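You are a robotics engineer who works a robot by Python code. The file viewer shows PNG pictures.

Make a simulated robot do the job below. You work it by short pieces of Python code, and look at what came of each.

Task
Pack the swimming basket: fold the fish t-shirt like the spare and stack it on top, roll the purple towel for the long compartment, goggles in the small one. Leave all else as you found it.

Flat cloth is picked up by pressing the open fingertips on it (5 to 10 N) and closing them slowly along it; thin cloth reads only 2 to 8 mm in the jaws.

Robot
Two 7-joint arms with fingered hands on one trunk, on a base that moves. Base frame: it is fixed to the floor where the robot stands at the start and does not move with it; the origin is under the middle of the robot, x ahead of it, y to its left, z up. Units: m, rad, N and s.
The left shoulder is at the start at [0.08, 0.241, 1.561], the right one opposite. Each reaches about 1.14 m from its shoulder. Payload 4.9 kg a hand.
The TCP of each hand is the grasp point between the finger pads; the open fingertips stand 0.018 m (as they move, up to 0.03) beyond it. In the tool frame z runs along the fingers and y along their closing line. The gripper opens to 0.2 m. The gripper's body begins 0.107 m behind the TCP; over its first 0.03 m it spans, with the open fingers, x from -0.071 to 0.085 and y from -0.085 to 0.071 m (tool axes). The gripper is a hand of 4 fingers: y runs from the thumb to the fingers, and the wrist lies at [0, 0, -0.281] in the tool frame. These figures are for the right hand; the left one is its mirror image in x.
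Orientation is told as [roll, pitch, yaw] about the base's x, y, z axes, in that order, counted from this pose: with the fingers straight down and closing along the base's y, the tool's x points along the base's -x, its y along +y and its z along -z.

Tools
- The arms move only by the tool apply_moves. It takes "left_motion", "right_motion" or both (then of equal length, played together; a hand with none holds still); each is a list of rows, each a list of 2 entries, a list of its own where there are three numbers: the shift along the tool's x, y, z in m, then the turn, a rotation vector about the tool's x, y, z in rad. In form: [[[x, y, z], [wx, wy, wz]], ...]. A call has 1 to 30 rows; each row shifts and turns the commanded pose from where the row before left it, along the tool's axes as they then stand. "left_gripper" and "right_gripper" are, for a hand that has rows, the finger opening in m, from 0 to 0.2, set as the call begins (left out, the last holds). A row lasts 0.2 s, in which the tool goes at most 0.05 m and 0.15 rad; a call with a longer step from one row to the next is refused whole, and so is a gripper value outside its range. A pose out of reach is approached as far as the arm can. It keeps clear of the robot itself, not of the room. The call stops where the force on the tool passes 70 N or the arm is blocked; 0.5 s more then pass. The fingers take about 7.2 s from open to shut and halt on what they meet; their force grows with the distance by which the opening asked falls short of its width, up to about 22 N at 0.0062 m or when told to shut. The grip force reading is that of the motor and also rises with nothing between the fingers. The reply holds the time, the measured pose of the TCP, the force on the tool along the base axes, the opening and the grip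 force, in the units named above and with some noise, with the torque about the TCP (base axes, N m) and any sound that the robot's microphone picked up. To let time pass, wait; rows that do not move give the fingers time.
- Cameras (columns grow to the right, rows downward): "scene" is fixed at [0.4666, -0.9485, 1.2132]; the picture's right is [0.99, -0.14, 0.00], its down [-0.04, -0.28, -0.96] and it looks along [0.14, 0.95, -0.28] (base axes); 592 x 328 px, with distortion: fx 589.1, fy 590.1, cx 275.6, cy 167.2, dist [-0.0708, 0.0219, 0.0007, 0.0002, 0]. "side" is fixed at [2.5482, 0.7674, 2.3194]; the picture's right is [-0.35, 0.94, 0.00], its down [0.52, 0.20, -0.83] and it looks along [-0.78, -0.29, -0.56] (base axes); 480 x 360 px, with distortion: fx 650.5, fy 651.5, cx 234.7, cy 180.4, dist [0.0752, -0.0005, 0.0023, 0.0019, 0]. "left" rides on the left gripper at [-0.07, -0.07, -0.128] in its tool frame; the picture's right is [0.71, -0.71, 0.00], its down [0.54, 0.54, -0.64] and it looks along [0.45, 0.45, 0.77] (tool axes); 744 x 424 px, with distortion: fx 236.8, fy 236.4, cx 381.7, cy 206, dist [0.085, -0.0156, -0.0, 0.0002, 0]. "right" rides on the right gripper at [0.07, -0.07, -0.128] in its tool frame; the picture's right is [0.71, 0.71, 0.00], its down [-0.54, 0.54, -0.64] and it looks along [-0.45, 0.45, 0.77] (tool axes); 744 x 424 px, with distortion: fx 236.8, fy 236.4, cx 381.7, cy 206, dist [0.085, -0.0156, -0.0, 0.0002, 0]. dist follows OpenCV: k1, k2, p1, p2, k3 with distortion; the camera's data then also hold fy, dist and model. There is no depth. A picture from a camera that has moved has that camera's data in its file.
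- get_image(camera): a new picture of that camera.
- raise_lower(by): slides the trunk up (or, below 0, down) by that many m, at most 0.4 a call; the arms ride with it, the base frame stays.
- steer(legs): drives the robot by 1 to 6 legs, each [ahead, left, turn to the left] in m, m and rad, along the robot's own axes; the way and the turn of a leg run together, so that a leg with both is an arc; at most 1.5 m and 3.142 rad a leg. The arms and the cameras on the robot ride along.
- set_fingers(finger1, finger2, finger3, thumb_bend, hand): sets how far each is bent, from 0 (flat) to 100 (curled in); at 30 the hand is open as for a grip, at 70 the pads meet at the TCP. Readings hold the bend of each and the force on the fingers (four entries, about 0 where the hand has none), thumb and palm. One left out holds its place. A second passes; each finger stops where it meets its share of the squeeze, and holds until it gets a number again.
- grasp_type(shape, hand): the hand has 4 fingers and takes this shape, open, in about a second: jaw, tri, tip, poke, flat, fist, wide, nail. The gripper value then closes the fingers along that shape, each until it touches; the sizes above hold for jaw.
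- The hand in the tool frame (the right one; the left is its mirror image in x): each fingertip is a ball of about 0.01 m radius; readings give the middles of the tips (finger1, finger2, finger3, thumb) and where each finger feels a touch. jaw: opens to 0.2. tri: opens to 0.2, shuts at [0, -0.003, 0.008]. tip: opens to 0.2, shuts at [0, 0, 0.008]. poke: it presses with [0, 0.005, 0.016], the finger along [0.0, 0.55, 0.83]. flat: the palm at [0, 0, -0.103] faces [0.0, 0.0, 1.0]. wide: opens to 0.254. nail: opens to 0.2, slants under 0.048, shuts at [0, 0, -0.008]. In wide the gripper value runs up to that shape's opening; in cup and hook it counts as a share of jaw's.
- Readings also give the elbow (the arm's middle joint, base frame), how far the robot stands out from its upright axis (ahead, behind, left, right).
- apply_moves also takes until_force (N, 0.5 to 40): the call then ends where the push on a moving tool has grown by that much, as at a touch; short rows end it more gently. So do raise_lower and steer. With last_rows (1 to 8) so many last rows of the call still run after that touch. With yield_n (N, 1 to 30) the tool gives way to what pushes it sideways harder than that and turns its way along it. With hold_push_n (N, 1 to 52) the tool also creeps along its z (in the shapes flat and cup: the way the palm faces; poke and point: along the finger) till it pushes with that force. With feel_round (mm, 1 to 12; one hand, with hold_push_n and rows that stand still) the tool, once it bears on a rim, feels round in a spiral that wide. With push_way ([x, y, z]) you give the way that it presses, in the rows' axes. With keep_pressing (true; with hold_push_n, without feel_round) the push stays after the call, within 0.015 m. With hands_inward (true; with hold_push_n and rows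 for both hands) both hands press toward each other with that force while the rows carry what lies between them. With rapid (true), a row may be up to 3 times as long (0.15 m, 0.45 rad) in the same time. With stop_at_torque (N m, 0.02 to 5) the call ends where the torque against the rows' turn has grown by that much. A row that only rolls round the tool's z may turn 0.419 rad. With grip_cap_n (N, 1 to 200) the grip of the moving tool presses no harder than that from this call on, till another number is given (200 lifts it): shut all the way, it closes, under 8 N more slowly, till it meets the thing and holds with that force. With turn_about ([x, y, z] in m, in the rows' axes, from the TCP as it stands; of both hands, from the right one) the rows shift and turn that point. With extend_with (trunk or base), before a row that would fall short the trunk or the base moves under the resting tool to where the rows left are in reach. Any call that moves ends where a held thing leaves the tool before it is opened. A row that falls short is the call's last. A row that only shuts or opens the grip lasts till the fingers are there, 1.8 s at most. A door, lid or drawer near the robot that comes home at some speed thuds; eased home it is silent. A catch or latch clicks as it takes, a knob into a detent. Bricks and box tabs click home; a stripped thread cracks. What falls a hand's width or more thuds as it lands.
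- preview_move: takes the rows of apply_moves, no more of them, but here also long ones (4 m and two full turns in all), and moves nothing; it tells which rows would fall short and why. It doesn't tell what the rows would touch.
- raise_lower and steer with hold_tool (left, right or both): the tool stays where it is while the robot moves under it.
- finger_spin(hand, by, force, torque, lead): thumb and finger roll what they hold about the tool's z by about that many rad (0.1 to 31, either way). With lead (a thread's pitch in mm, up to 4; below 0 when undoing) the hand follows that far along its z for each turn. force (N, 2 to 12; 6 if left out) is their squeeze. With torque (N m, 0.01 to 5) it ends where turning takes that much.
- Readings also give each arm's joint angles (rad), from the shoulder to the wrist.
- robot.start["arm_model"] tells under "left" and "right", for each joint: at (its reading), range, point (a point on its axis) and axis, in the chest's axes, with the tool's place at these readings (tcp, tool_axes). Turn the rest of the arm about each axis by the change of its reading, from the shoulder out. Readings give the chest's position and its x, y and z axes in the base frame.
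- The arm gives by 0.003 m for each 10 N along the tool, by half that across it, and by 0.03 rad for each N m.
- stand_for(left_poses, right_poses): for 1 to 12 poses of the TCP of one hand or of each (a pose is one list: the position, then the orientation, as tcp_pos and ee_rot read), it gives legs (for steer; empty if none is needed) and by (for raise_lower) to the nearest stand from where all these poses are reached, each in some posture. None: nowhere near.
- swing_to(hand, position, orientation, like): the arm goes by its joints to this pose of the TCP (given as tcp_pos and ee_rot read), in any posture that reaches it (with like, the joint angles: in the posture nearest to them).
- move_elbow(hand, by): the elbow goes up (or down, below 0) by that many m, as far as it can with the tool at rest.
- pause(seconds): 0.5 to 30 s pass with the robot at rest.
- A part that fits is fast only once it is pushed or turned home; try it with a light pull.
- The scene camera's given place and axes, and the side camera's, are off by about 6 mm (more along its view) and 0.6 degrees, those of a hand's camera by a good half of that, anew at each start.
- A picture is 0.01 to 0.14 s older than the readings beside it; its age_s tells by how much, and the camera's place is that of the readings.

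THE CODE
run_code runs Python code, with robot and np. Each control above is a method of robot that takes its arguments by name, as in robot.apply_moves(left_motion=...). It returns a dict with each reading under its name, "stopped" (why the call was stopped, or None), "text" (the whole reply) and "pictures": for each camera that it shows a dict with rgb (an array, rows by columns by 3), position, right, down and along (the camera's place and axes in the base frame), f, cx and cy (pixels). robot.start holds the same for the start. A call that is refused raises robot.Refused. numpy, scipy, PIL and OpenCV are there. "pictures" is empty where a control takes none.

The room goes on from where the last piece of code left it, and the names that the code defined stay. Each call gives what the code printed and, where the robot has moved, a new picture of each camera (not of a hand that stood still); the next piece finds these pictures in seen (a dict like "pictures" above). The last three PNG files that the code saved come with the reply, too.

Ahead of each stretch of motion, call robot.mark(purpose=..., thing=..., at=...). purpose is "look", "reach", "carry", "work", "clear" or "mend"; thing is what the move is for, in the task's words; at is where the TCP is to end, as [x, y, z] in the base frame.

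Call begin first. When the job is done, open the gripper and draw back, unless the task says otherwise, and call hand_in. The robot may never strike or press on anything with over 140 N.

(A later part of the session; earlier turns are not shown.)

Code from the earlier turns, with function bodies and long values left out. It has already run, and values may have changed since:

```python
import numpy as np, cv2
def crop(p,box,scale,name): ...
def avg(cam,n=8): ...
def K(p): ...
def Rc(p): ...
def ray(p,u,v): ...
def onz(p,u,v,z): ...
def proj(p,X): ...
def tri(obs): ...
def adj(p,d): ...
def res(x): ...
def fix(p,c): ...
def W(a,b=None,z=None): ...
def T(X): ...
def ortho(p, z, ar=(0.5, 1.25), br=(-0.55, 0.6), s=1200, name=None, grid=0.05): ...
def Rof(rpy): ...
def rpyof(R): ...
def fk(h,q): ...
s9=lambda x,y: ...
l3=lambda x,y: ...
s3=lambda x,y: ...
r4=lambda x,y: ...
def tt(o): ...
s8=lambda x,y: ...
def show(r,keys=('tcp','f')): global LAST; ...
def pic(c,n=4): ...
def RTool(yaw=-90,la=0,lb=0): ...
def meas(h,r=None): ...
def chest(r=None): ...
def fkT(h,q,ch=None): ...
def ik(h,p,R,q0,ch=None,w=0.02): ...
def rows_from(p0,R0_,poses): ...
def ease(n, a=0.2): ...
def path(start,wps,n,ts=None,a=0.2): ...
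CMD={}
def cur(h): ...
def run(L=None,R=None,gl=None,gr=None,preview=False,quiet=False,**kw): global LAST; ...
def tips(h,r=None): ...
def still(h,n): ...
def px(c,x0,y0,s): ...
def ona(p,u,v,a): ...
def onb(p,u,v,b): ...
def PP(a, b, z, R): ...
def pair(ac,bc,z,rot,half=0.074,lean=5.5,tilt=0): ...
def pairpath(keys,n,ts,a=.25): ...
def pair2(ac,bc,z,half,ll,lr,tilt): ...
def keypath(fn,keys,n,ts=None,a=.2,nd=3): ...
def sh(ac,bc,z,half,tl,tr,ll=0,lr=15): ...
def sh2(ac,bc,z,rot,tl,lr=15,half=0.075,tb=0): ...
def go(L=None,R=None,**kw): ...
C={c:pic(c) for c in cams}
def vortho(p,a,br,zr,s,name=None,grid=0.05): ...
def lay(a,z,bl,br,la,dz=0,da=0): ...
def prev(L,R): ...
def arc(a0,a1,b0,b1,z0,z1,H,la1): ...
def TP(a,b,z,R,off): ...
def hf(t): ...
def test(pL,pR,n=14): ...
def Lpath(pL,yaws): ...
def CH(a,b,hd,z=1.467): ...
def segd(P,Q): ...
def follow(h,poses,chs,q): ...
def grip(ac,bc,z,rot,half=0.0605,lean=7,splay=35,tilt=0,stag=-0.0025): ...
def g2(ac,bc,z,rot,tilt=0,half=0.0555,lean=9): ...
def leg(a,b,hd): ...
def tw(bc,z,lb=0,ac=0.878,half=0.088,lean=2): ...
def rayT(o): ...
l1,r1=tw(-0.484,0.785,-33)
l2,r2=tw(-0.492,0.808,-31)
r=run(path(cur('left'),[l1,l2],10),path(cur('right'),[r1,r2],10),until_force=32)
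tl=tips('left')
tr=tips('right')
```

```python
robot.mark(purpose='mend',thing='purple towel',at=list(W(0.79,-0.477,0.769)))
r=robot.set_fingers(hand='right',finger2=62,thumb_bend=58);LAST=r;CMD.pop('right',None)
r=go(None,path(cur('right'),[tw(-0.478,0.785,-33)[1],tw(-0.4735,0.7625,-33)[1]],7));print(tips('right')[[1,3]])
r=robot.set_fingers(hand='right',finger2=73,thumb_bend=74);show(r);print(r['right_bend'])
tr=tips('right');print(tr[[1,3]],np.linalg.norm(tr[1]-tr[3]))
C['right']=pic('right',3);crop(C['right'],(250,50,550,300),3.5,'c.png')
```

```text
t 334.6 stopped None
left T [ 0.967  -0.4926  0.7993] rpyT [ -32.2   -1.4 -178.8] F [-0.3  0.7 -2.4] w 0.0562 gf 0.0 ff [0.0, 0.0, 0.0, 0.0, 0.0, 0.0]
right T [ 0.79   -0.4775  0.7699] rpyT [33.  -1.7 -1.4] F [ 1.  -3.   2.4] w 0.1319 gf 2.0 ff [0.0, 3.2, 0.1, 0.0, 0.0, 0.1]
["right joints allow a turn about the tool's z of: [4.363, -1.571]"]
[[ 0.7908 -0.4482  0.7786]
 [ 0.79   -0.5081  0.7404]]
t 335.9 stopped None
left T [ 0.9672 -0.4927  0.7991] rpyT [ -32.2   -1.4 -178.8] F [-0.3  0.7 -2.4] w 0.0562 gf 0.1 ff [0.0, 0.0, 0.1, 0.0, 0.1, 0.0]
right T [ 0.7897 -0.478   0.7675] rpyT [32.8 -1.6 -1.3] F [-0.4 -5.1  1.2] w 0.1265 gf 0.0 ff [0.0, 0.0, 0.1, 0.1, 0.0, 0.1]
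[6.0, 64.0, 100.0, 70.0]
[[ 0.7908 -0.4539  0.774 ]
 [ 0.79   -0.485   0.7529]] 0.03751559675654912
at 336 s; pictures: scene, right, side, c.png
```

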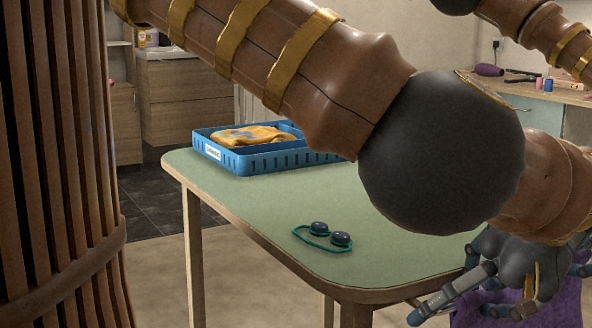

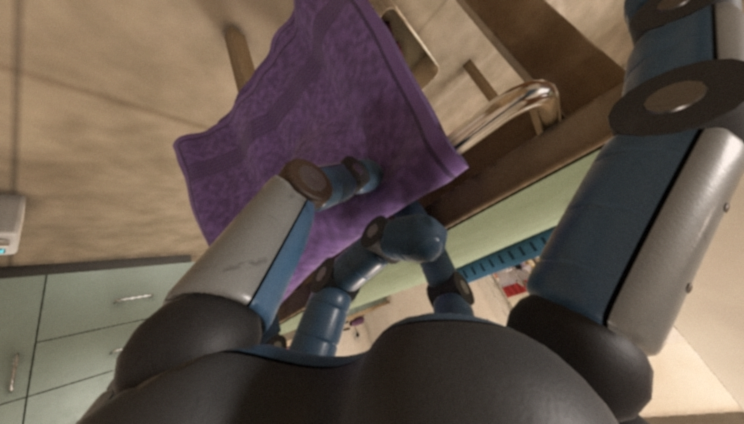

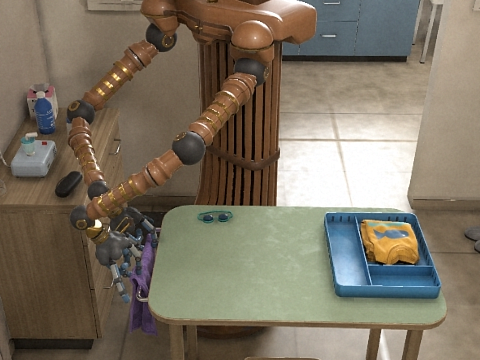

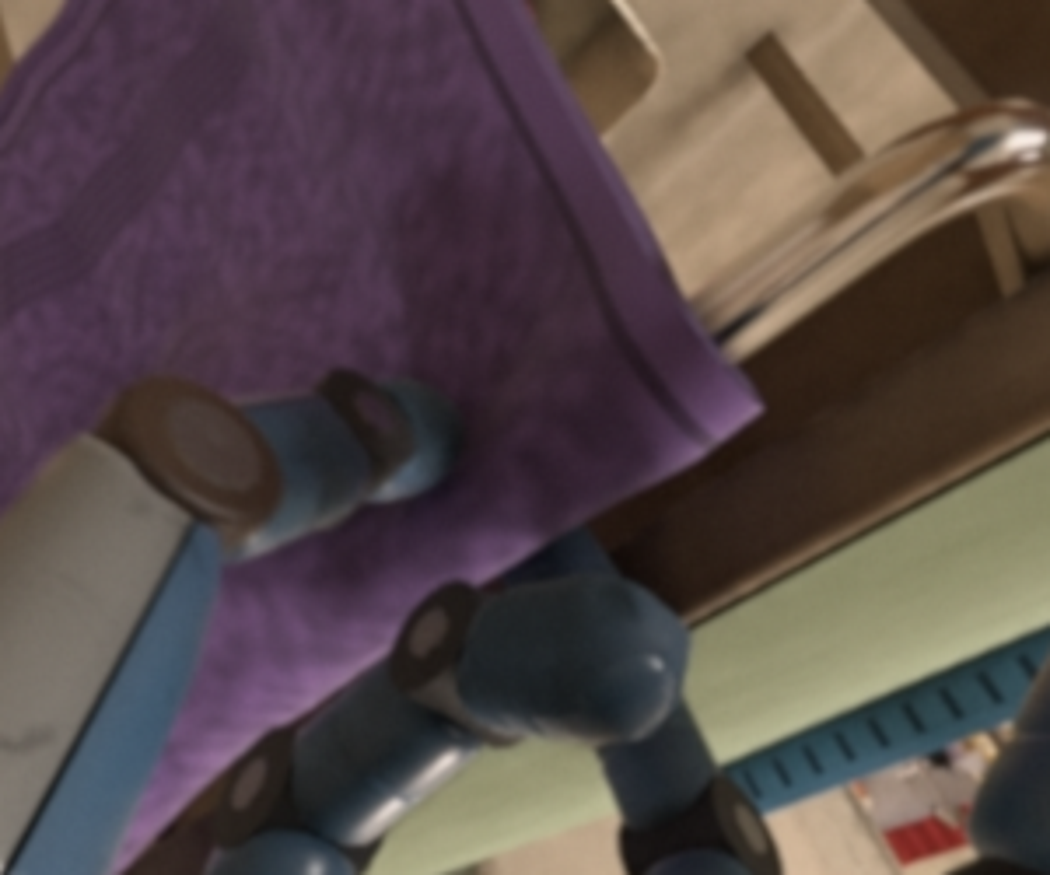

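```python
for c in ['scene','side','left','right']:
    C[c]=pic(c,3)
crop(C['scene'],(200,60,592,328),3,'s.png')
crop(C['right'],(0,0,744,424),1.6,'r.png')
crop(C['left'],(0,0,744,424),1.6,'l.png')
```

```text
at 337 s; pictures: s.png, r.png, l.png
```

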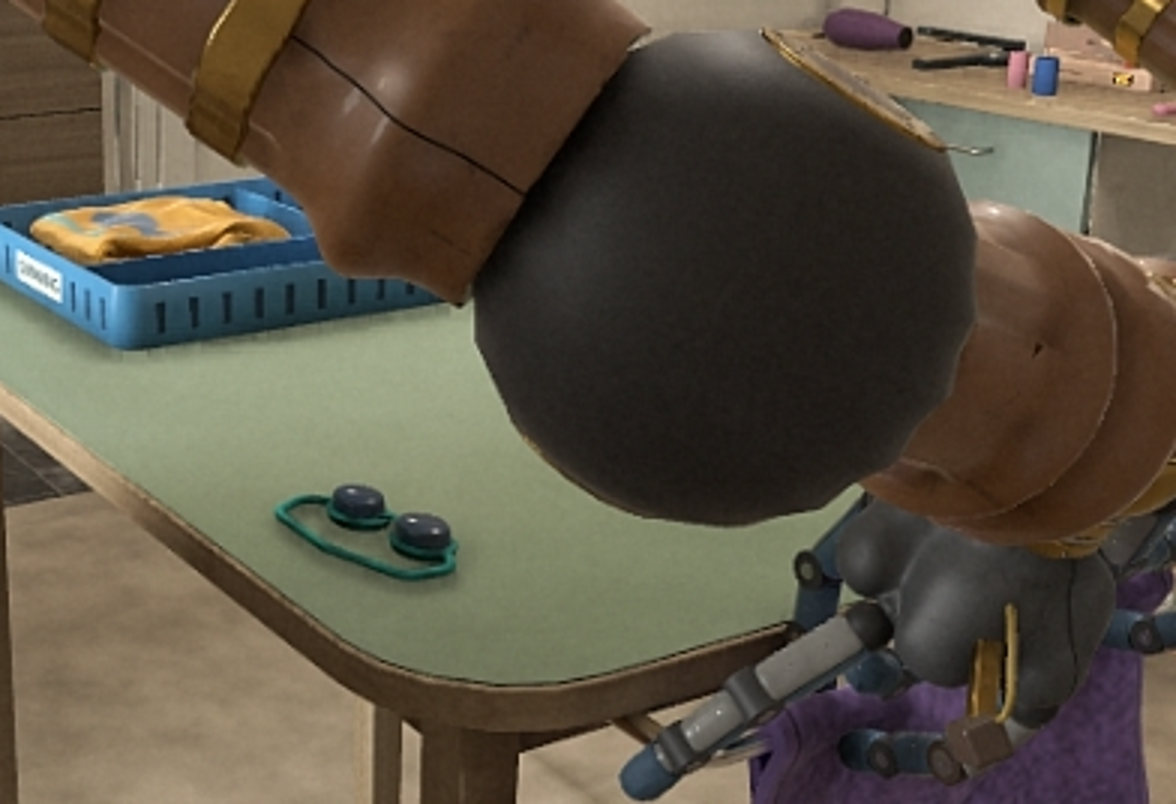

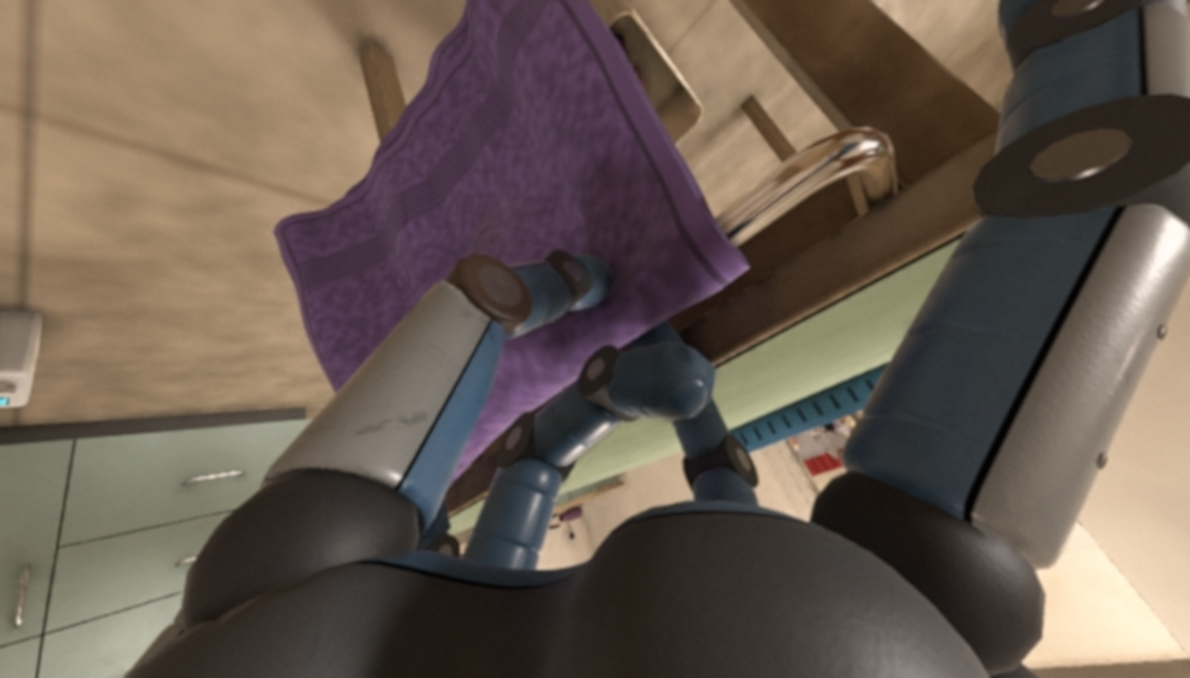

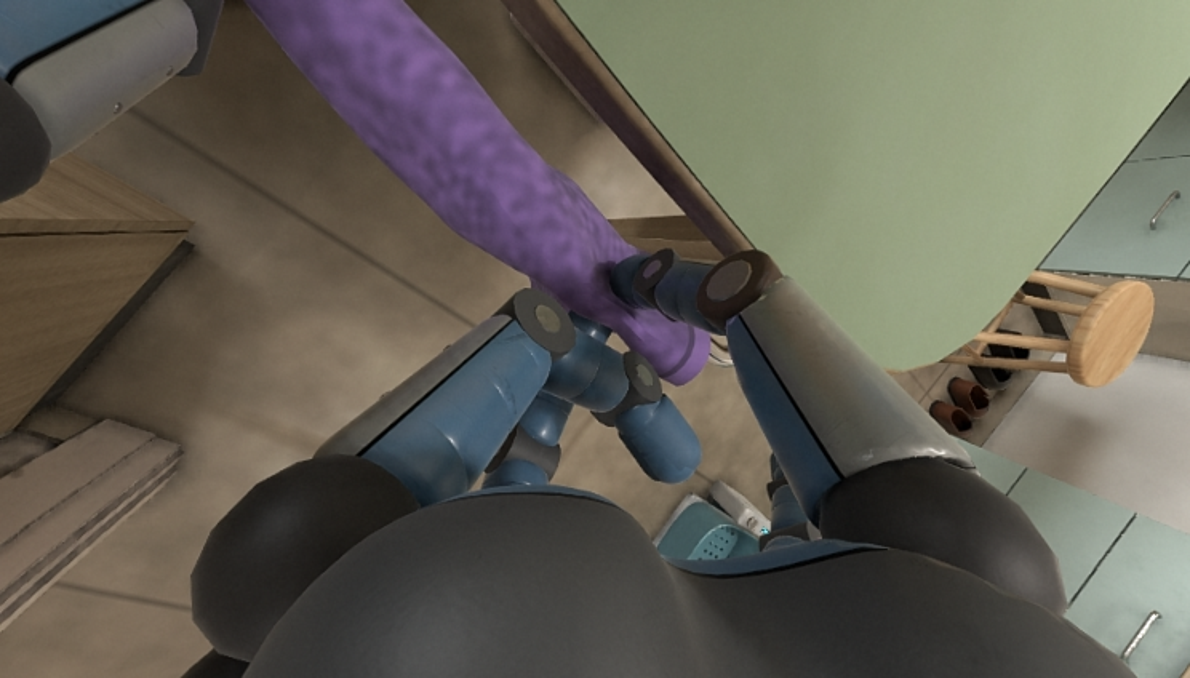

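```python
robot.mark(purpose='carry',thing='purple towel',at=list(W(0.79,-0.488,0.792)))
p,R=cur('right')
P=path((p,R),[(p-R[:,2]*0.010,R)],6)
r=run(None,P)
print(r['right_bend'],r['right_fingertips'],r['right_finger forces'])
```

```text
t 339.0 stopped None
left T [ 0.9667 -0.4927  0.7988] rpyT [ -32.2   -1.4 -178.8] F [-1.1  0.4 -2.2] w 0.0562 gf 0.0 ff [0.0, 0.1, 0.0, 0.1, 0.1, 0.2]
right T [ 0.7896 -0.4862  0.7767] rpyT [32.6 -1.6 -1.4] F [ 0.3 -7.5 -2.8] w 0.1258 gf 0.1 ff [0.1, 0.0, 0.0, 0.0, 0.0, 0.0]
["right joints allow a turn about the tool's z of: [4.363, -1.571]"]
[6.0, 64.0, 100.0, 70.0] [[0.1397, 0.0008, -0.0099], [-0.0001, 0.0237, 0.0098], [0.0256, -0.0003, -0.0575], [0.0002, -0.0087, 0.0074]] [0.1, 0.0, 0.0, 0.0, 0.0, 0.0]
at 339 s; pictures: scene, right, side
```

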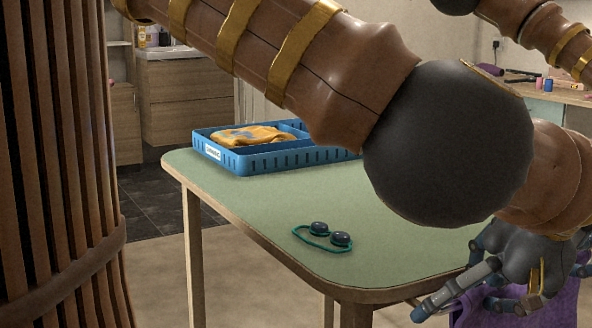

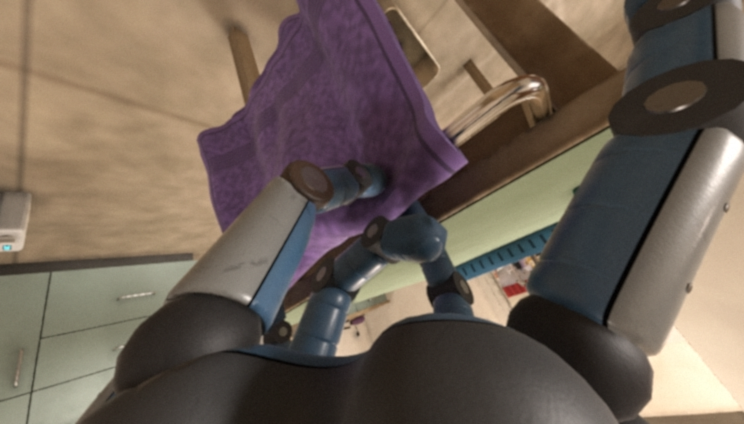

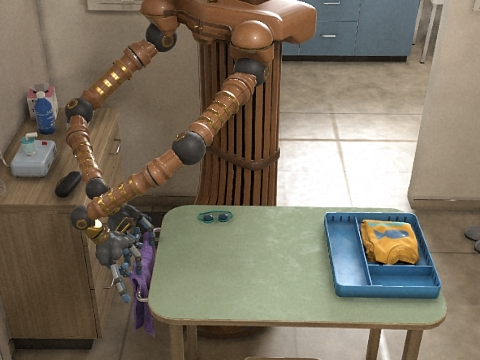

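```python
r=show(robot.set_fingers(hand='right',finger2=74,thumb_bend=72))
print(r['right_bend'],r['right_fingertips'],r['right_finger forces'])
```

```text
t 342.3 stopped None
left T [ 0.9665 -0.4923  0.7991] rpyT [ -32.2   -1.4 -178.8] F [-1.1  0.4 -2.1] w 0.0562 gf 0.1 ff [0.0, 0.0, 0.0, 0.0, 0.0, 0.0]
right T [ 0.7898 -0.4852  0.7798] rpyT [32.8 -1.7 -1.3] F [-0.1 -7.1  3.9] w 0.1262 gf 0.1 ff [0.0, 0.1, 0.1, 0.0, 0.0, 0.0]
[6.0, 66.0, 100.0, 70.0] [[0.1397, 0.0008, -0.0099], [-0.0007, 0.0197, 0.0097], [0.0256, -0.0003, -0.0575], [0.0004, -0.0105, 0.007]] [0.0, 0.1, 0.1, 0.0, 0.0, 0.0]
at 342 s; pictures: scene, right, side
```

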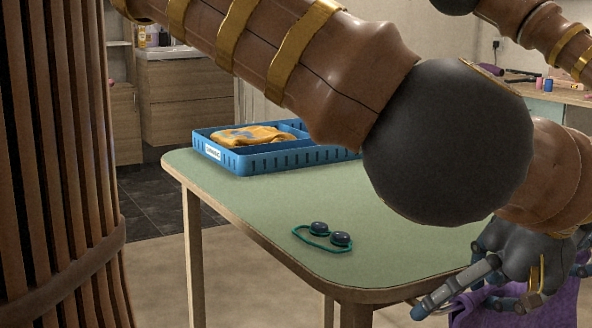

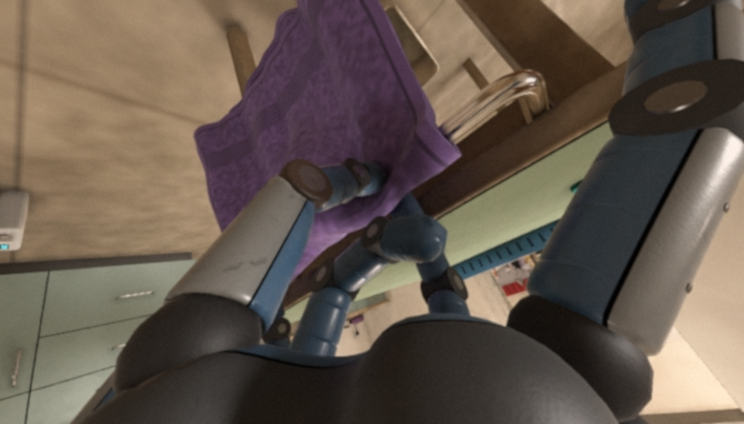

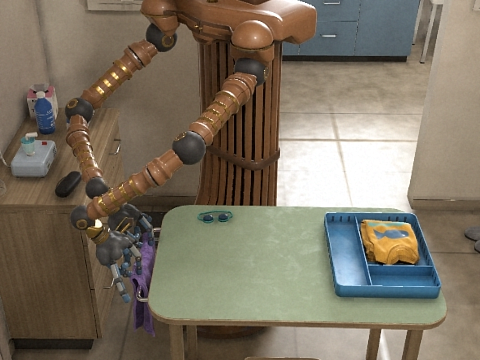

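```python
p,R=cur('right')
P=path((p,R),[(p-R[:,2]*0.006+R[:,1]*0.001,R)],4)
r=run(None,P)
print(r['right_bend'],r['right_fingertips'],r['right_finger forces'])
if r['right_fingertips'][1][1]-r['right_fingertips'][3][1]>0.026:
    r=show(robot.set_fingers(hand='right',finger2=74,thumb_bend=72))
    print(r['right_bend'],r['right_fingertips'],r['right_finger forces'])
```

```text
t 343.7 stopped None
left T [ 0.9668 -0.4919  0.7991] rpyT [ -32.2   -1.4 -178.8] F [-1.2  0.3 -2.1] w 0.0562 gf 0.0 ff [0.0, 0.0, 0.0, 0.0, 0.0, 0.0]
right T [ 0.7896 -0.4854  0.7836] rpyT [32.9 -1.7 -1.3] F [ 1.  -1.9 -0.3] w 0.1262 gf 0.0 ff [0.0, 0.1, 0.0, 0.0, 0.0, 0.1]
["right joints allow a turn about the tool's z of: [4.363, -1.571]"]
[6.0, 68.0, 100.0, 70.0] [[0.1397, 0.0008, -0.0099], [0.0001, 0.0155, 0.0077], [0.0256, -0.0003, -0.0575], [0.0004, -0.0105, 0.007]] [0.0, 0.1, 0.0, 0.0, 0.0, 0.1]
t 344.6 stopped None
left T [ 0.9667 -0.492   0.799 ] rpyT [ -32.2   -1.4 -178.8] F [-1.1  0.4 -2. ] w 0.0562 gf 0.1 ff [0.0, 0.0, 0.1, 0.1, 0.1, 0.0]
right T [ 0.7896 -0.4852  0.7839] rpyT [32.9 -1.7 -1.3] F [ 1.  -1.3  0.8] w 0.1262 gf 0.1 ff [0.1, 0.0, 0.0, 0.1, 0.1, 0.0]
[6.0, 68.0, 100.0, 70.0] [[0.1397, 0.0008, -0.0099], [0.0001, 0.0144, 0.0091], [0.0256, -0.0003, -0.0575], [0.0004, -0.0105, 0.007]] [0.1, 0.0, 0.0, 0.1, 0.1, 0.0]
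at 345 s; pictures: scene, right, side
```

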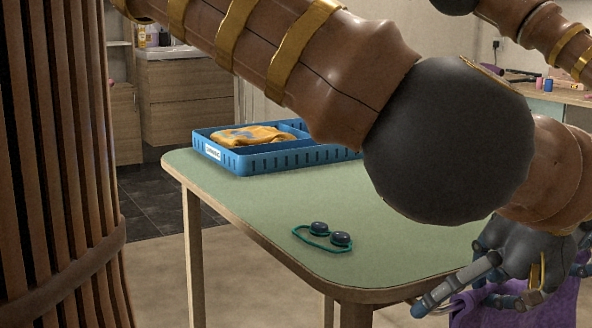

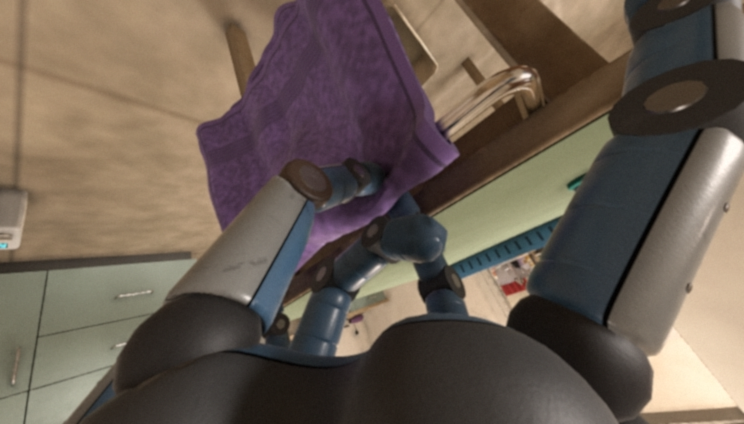

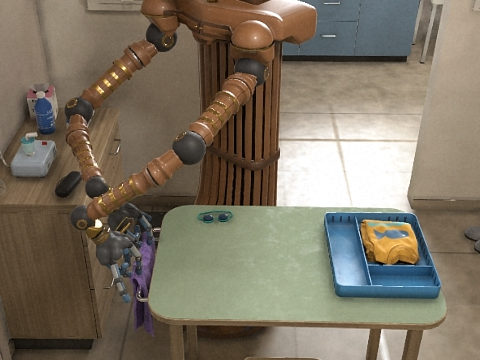

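```python
robot.mark(purpose='carry',thing='purple towel',at=list(W(0.878,-0.28,0.84)))
ks=[(-0.486,0.812,-32),(-0.45,0.862,-25),(-0.375,0.872,-13),(-0.31,0.848,-4),(-0.28,0.833,0)]
Ws=[tw(*k) for k in ks]
ts=np.cumsum([0.035,0.062,0.076,0.07,0.034])
L=path(cur('left'),[w[0] for w in Ws],24,ts=ts);R=path(cur('right'),[w[1] for w in Ws],24,ts=ts)
prev(L,R)
```

```text
left_motion 24 max step 0.017 0.04
right_motion 24 max step 0.017 0.04
every row is in reach
left fingertips at the last pose, as now bent (base frame): [[1.032, 0.059, 0.897], [1.01, 0.038, 0.832], [1.138, 0.096, 0.846], [1.001, 0.06, 0.833]]
right fingertips at the last pose, as now bent (base frame): [[0.705, -0.052, 0.846], [0.834, 0.006, 0.832], [0.811, -0.016, 0.897], [0.842, -0.017, 0.833]]
at 345 s; pictures: scene, side
```

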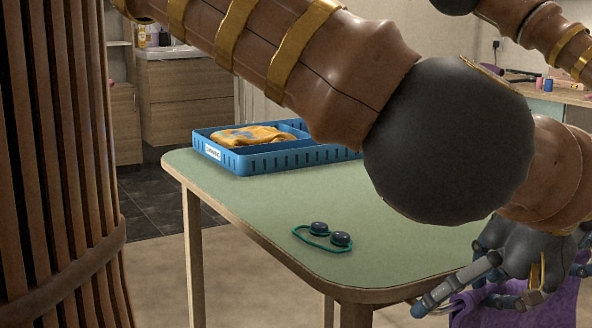

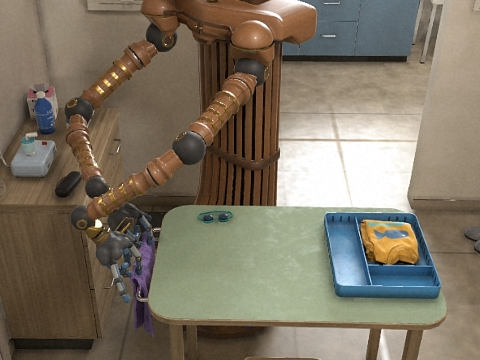

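```python
r=run(L,R)
print(r['left_bend'],r['right_bend'],r['left_fingertips'],r['right_fingertips'])
for c in ['scene','side']:
    C[c]=pic(c,4)
crop(C['scene'],(260,130,592,328),3.5,'s.png')
crop(C['side'],(90,170,290,350),5,'d.png')
```

```text
t 349.7 stopped None
left T [ 0.9666 -0.2798  0.8408] rpyT [  0.1  -1.9 180. ] F [ 2.1 -1.6 -0.4] w 0.0555 gf 0.1 ff [0.0, 0.1, 0.0, 0.1, 0.1, 0.0]
right T [ 0.7903 -0.2793  0.8413] rpyT [ 0.1 -2.  -0.1] F [-0.5 -1.1  1.5] w 0.1262 gf 0.1 ff [0.0, 0.1, 0.0, 0.0, 0.1, 0.0]
["left joints allow a turn about the tool's z of: [2.793, -3.491]", "right joints allow a turn about the tool's z of: [4.189, -2.443]"]
[100.0, 68.0, 0.0, 70.0] [6.0, 69.0, 100.0, 70.0] [[0.0251, -0.0003, -0.057], [0.0005, 0.0142, 0.0093], [0.1398, 0.0003, -0.0099], [0.0, -0.0098, 0.0076]] [[0.1397, 0.0008, -0.0099], [0.0006, 0.0126, 0.0079], [0.0256, -0.0003, -0.0575], [0.0004, -0.0105, 0.007]]
at 350 s; pictures: scene, right, left, side, s.png, d.png
```

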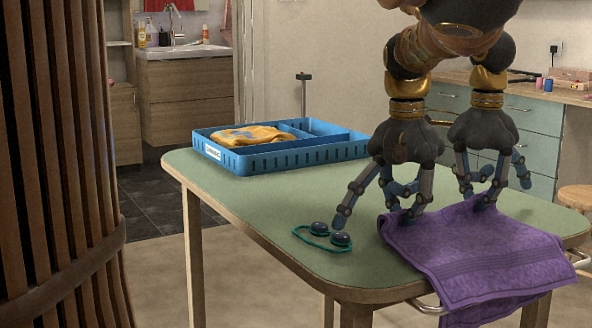

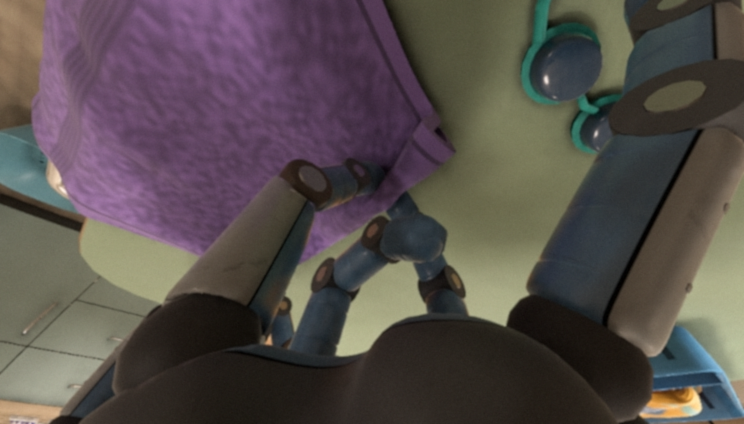

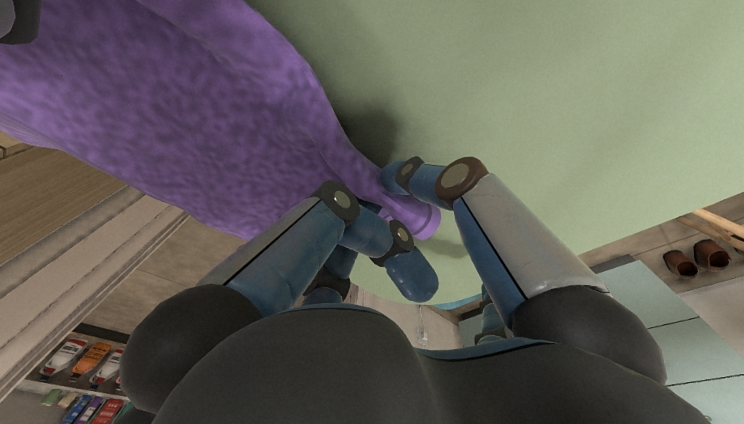

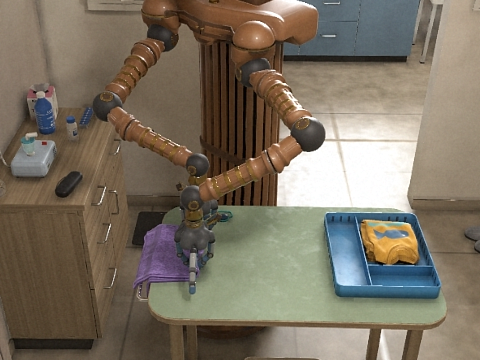

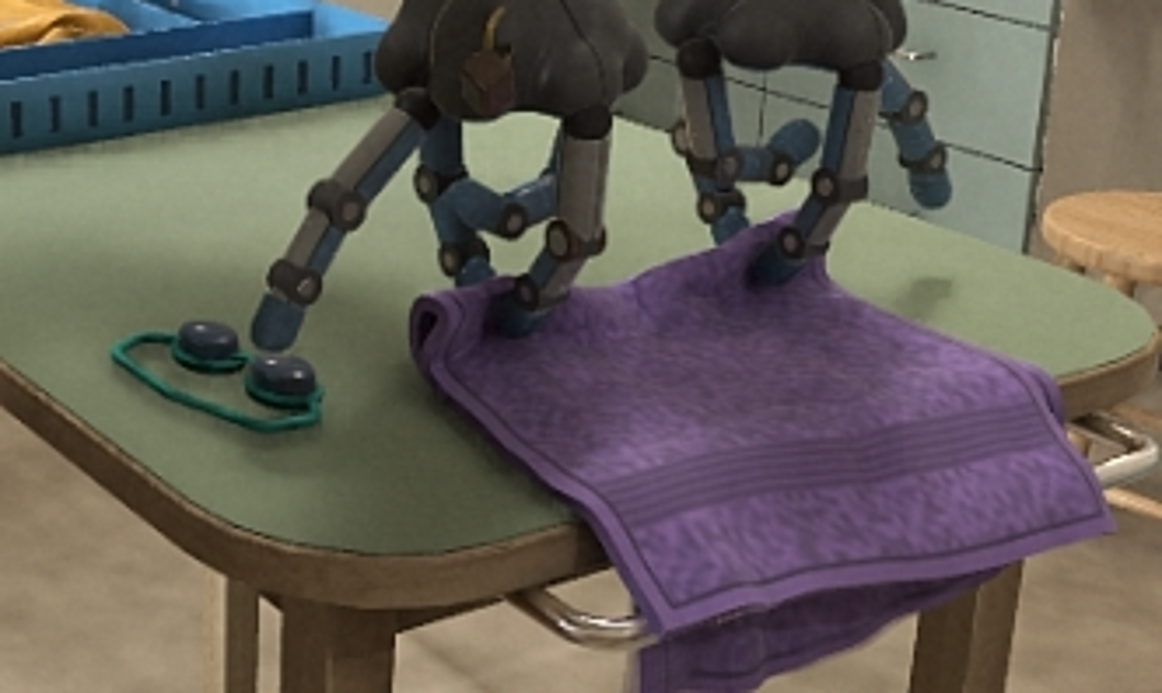

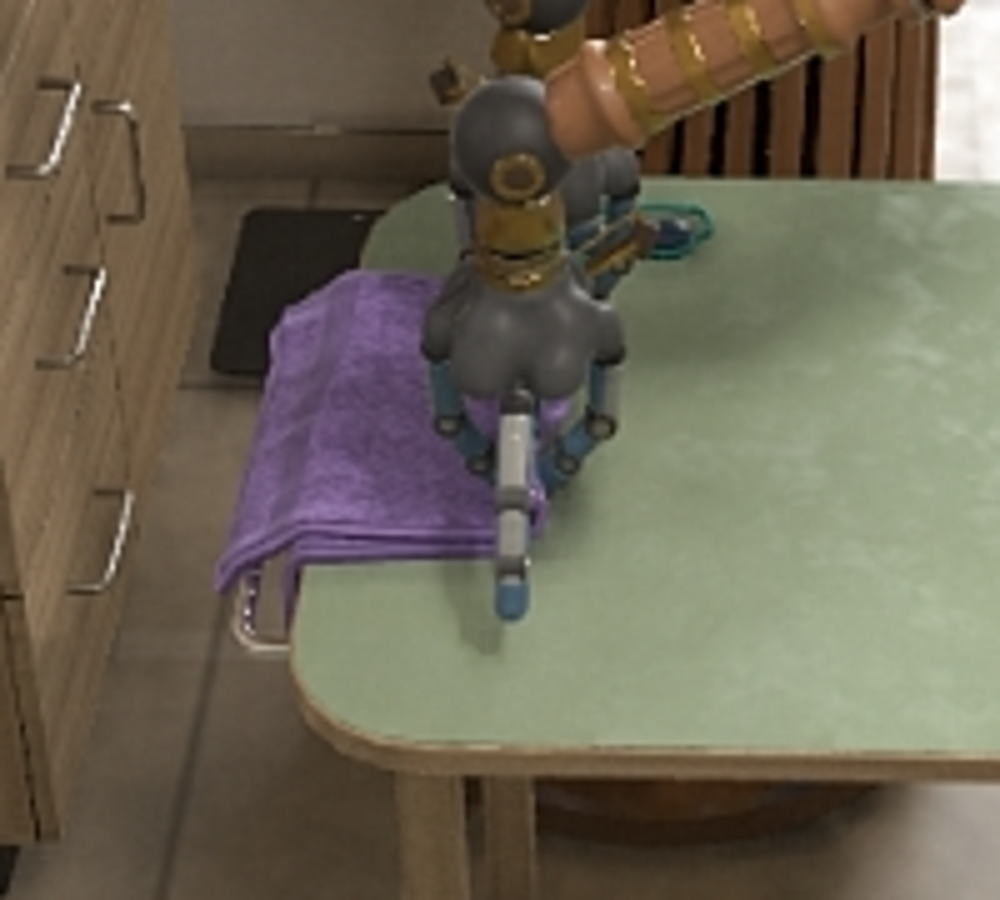

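```python
for c in ['left','right']:
    C[c]=pic(c,3)
crop(C['scene'],(400,220,592,328),6,'s.png')
crop(C['side'],(120,210,200,310),10,'d.png')
```

```text
at 351 s; pictures: s.png, d.png
```

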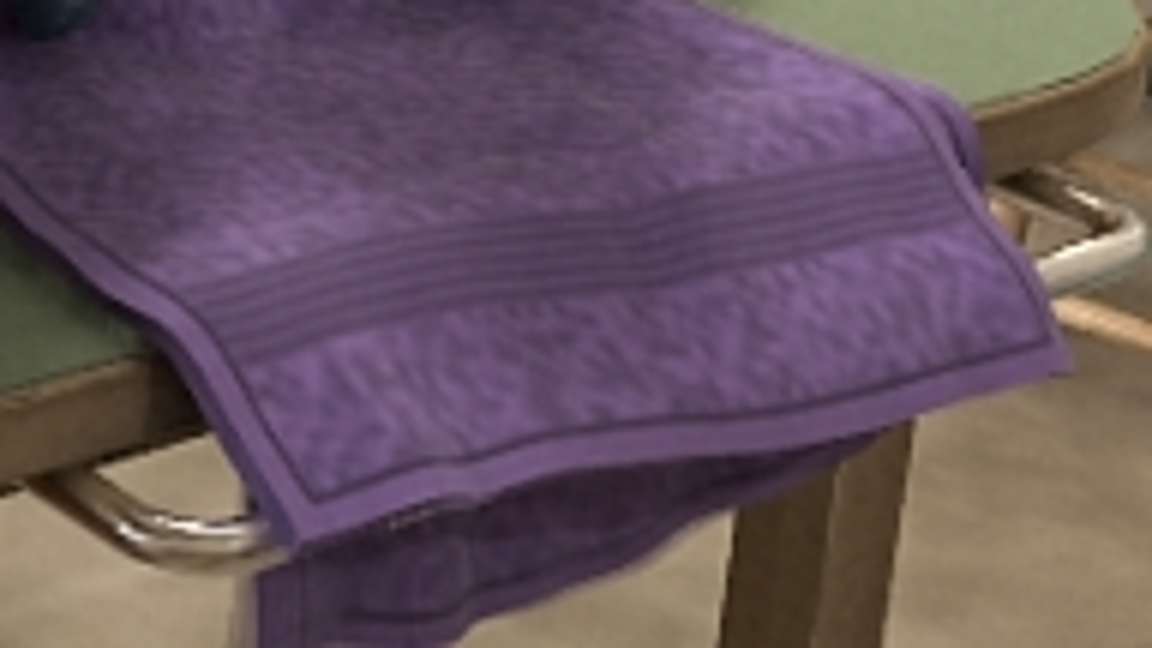

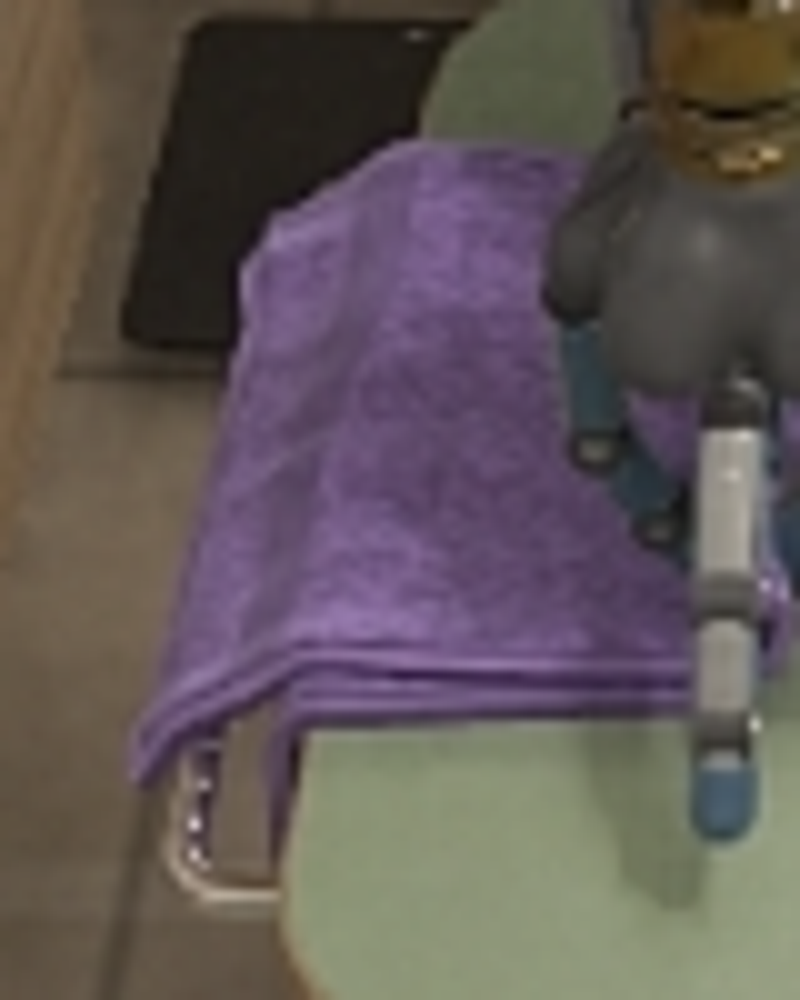

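```python
S=px('scene',400,220,6);D=px('side',120,210,10)
print('near corner',tt([S(300,548),D(272,215)]))
print('far corner',tt([S(1072,370),D(130,765)]))
print('far edge at table',tt([S(930,95),D(300,645)]))
print('near edge at table',tt([S(175,315),D(395,145)]))
for q in [(400,510),(500,485),(620,462),(760,452),(900,420)]:
    print(q,[onb(*S(*q),b) for b in(-0.48,-0.49)])
print('fold near',onz(*px('scene',260,130,3.5)(420,305),0.84), T(onz(*px('scene',260,130,3.5)(420,305),0.84)))
```

```text
near corner (array([ 0.7083, -0.4901,  0.7715]), [array([-0.5, -0.3]), array([-0.2,  0.1])])
far corner (array([ 0.9914, -0.5014,  0.7537]), [array([-0.4, -0.2]), array([-0.2,  0.1])])
far edge at table (array([ 0.9971, -0.4386,  0.8139]), [array([-1.3, -0.6]), array([-0.6,  0.3])])
near edge at table (array([ 0.7121, -0.4388,  0.8102]), [array([0.5, 0.3]), array([ 0.2, -0.2])])
(400, 510) [array([ 0.7534, -0.48  ,  0.7643]), array([ 0.7425, -0.49  ,  0.7721])]
(500, 485) [array([ 0.7889, -0.48  ,  0.7618]), array([ 0.7774, -0.49  ,  0.7697])]
(620, 462) [array([ 0.8338, -0.48  ,  0.7565]), array([ 0.8215, -0.49  ,  0.7645])]
(760, 452) [array([ 0.8901, -0.48  ,  0.7446]), array([ 0.8769, -0.49  ,  0.7528])]
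(900, 420) [array([ 0.949, -0.48 ,  0.739]), array([ 0.9347, -0.49  ,  0.7473])]
fold near [ 0.7906 -0.0169  0.84  ] [ 0.742  -0.2734  0.84  ]
at 351 s; pictures: none, as the robot has not moved
```

```python
robot.mark(purpose='carry',thing='purple towel',at=list(W(0.878,-0.317,0.83)))
L,R=keypath(tw,[(-0.28,0.833,0),(-0.297,0.826,5),(-0.318,0.823,10)],10)
prev(L,R)
r=run(L,R)
for c in ['scene','side']:
    C[c]=pic(c,4)
crop(C['scene'],(330,180,592,328),4.4,'s.png')
crop(C['side'],(120,210,220,310),9,'d.png')
```

```text
left_motion 10 max step 0.005 0.022
right_motion 10 max step 0.005 0.022
every row is in reach
left fingertips at the last pose, as now bent (base frame): [[1.04, 0.034, 0.886], [1.023, 0.001, 0.825], [1.15, 0.062, 0.836], [1.014, 0.023, 0.822]]
right fingertips at the last pose, as now bent (base frame): [[0.717, -0.086, 0.836], [0.846, -0.031, 0.821], [0.82, -0.041, 0.886], [0.854, -0.053, 0.825]]
t 353.5 stopped None
left T [ 0.9672 -0.3157  0.8315] rpyT [  9.9  -1.8 179.6] F [-0.7 -1.4 -0.1] w 0.0551 gf 0.0 ff [0.0, 0.0, 0.0, 0.0, 0.0, 0.0]
right T [ 0.7906 -0.3147  0.831 ] rpyT [-10.1  -1.9   0.3] F [ 0.1  1.9 -0.3] w 0.1262 gf 0.1 ff [0.1, 0.1, 0.0, 0.0, 0.0, 0.0]
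["left joints allow a turn about the tool's z of: [2.793, -3.316]", "right joints allow a turn about the tool's z of: [4.014, -2.618]"]
at 354 s; pictures: scene, right, left, side, s.png, d.png
```

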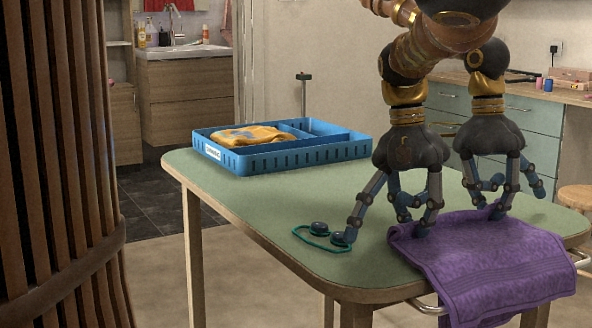

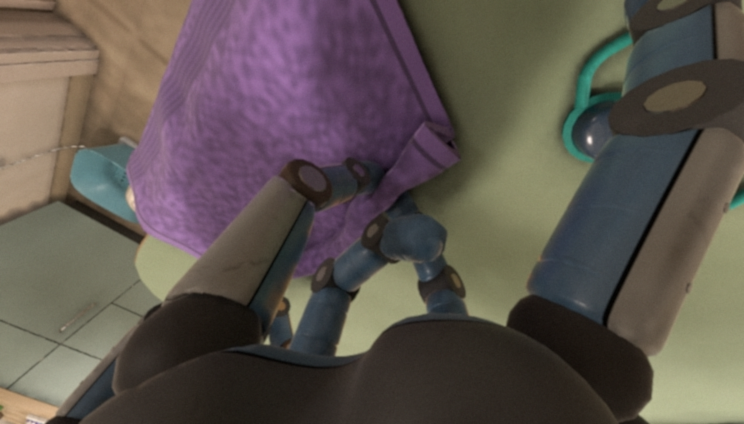

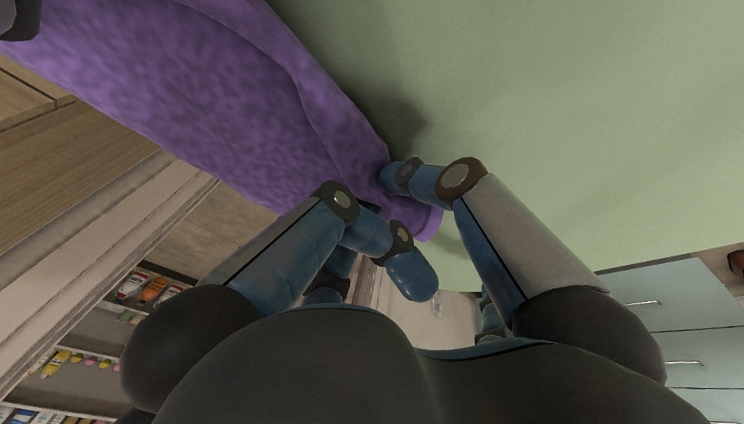

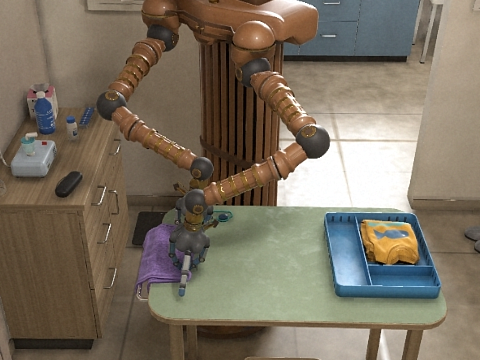

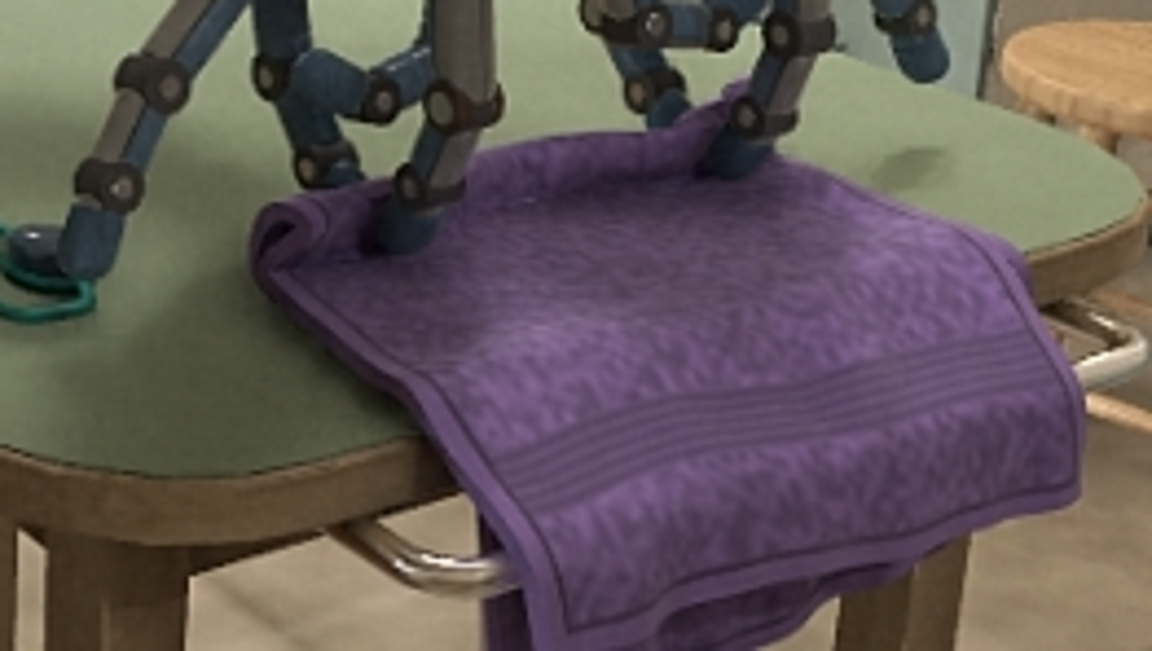

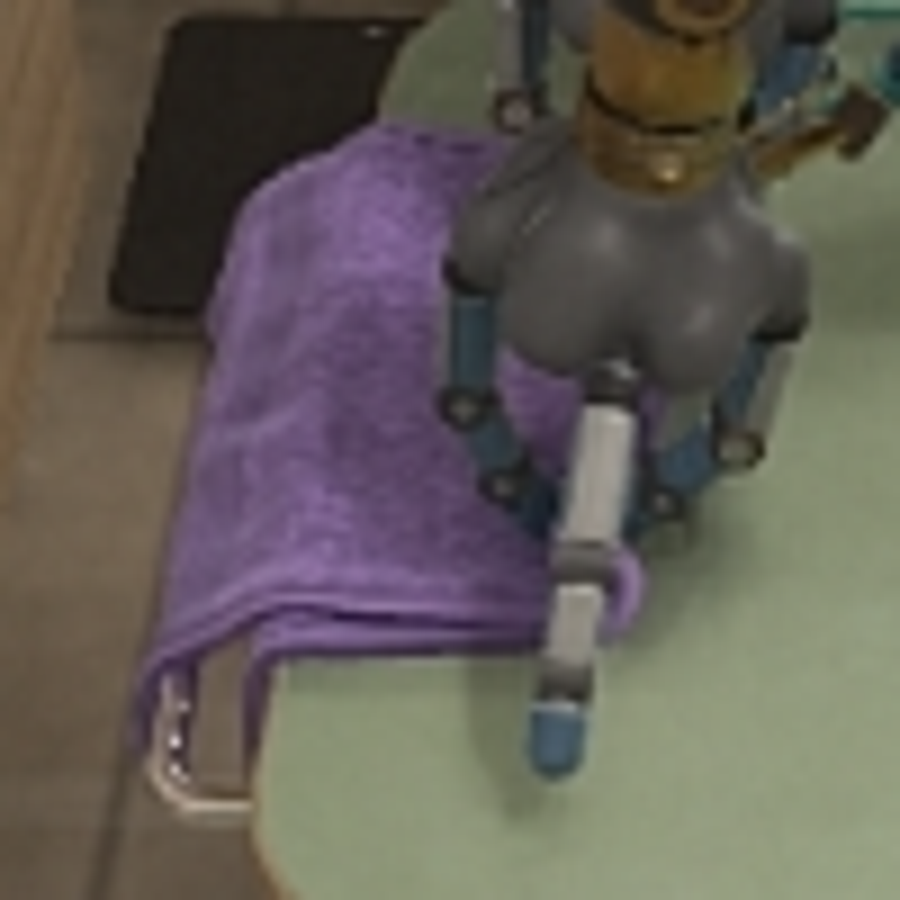

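```python
S=px('scene',330,180,4.4);D=px('side',120,210,9)
print('rail far bend',tt([S(1135,345),D(175,795)]))
print('rail near bend',onb(*S(430,572),-0.466), T(onz(*S(430,572),0.766)),T(onz(*S(345,528),0.766)))
print('rail far attach',tt([S(1065,308),D(250,810)]))
print('far corner',tt([S(1080,500),D(138,740)]))
print('near corner',[onb(*S(555,655),b) for b in(-0.485,-0.495)])
for q in [(660,610),(780,580),(900,555),(1000,520)]:
    print(q,[onb(*S(*q),b) for b in(-0.485,-0.495)])
for half,lean in[(0.088,2),(0.08,2),(0.075,2),(0.075,4),(0.07,4)]:
    a,b=tw(-0.470,0.766,-38,ac=0.855,half=half,lean=lean)
    print(half,lean);run([a],[b],preview=True)
```

```text
rail far bend (array([ 1.0618, -0.4673,  0.7668]), [array([-0.3, -0.1]), array([-0.1,  0.1])])
rail near bend [ 0.6882 -0.466   0.7669] [ 0.6894 -0.4648  0.766 ] [ 0.684 -0.427  0.766]
rail far attach (array([ 1.0671, -0.4349,  0.7675]), [array([1.8, 0.8]), array([ 0.9, -0.5])])
far corner (array([ 0.9939, -0.4961,  0.7287]), [array([-1.1, -0.5]), array([-0.5,  0.2])])
near corner [array([ 0.7307, -0.485 ,  0.7325]), array([ 0.7201, -0.495 ,  0.741 ])]
(660, 610) [array([ 0.7801, -0.485 ,  0.7358]), array([ 0.7686, -0.495 ,  0.7442])]
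(780, 580) [array([ 0.8412, -0.485 ,  0.7305]), array([ 0.8287, -0.495 ,  0.739 ])]
(900, 555) [array([ 0.9073, -0.485 ,  0.7225]), array([ 0.8936, -0.495 ,  0.7311])]
(1000, 520) [array([ 0.9649, -0.485 ,  0.7217]), array([ 0.9501, -0.495 ,  0.7304])]
0.088 2
left_motion 1 max step 0.17 0.838
right_motion 1 max step 0.17 0.838
every row is in reach
left fingertips at the last pose, as now bent (base frame): [[1.085, -0.165, 0.817], [1.049, -0.146, 0.756], [1.181, -0.099, 0.777], [1.043, -0.131, 0.773]]
right fingertips at the last pose, as now bent (base frame): [[0.748, -0.247, 0.776], [0.875, -0.186, 0.774], [0.864, -0.24, 0.817], [0.881, -0.202, 0.76]]
0.08 2
left_motion 1 max step 0.172 0.838
right_motion 1 max step 0.169 0.838
every row is in reach
left fingertips at the last pose, as now bent (base frame): [[1.077, -0.168, 0.817], [1.042, -0.149, 0.756], [1.173, -0.102, 0.777], [1.036, -0.134, 0.773]]
right fingertips at the last pose, as now bent (base frame): [[0.755, -0.245, 0.776], [0.883, -0.183, 0.774], [0.872, -0.238, 0.817], [0.888, -0.2, 0.76]]
0.075 2
left_motion 1 max step 0.173 0.838
right_motion 1 max step 0.169 0.838
every row is in reach
left fingertips at the last pose, as now bent (base frame): [[1.072, -0.17, 0.817], [1.037, -0.15, 0.756], [1.168, -0.103, 0.777], [1.031, -0.135, 0.773]]
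right fingertips at the last pose, as now bent (base frame): [[0.76, -0.243, 0.776], [0.887, -0.181, 0.774], [0.876, -0.236, 0.817], [0.893, -0.198, 0.759]]
0.075 4
left_motion 1 max step 0.173 0.838
right_motion 1 max step 0.169 0.838
every row is in reach
left fingertips at the last pose, as now bent (base frame): [[1.074, -0.168, 0.816], [1.037, -0.15, 0.756], [1.168, -0.1, 0.773], [1.031, -0.135, 0.773]]
right fingertips at the last pose, as now bent (base frame): [[0.759, -0.24, 0.772], [0.887, -0.181, 0.774], [0.874, -0.236, 0.816], [0.893, -0.198, 0.76]]
0.07 4
left_motion 1 max step 0.174 0.838
right_motion 1 max step 0.169 0.838
every row is in reach
left fingertips at the last pose, as now bent (base frame): [[1.07, -0.17, 0.816], [1.032, -0.152, 0.756], [1.163, -0.102, 0.773], [1.026, -0.137, 0.773]]
right fingertips at the last pose, as now bent (base frame): [[0.763, -0.239, 0.773], [0.892, -0.18, 0.775], [0.879, -0.235, 0.816], [0.898, -0.196, 0.76]]
at 354 s; pictures: scene, side
```

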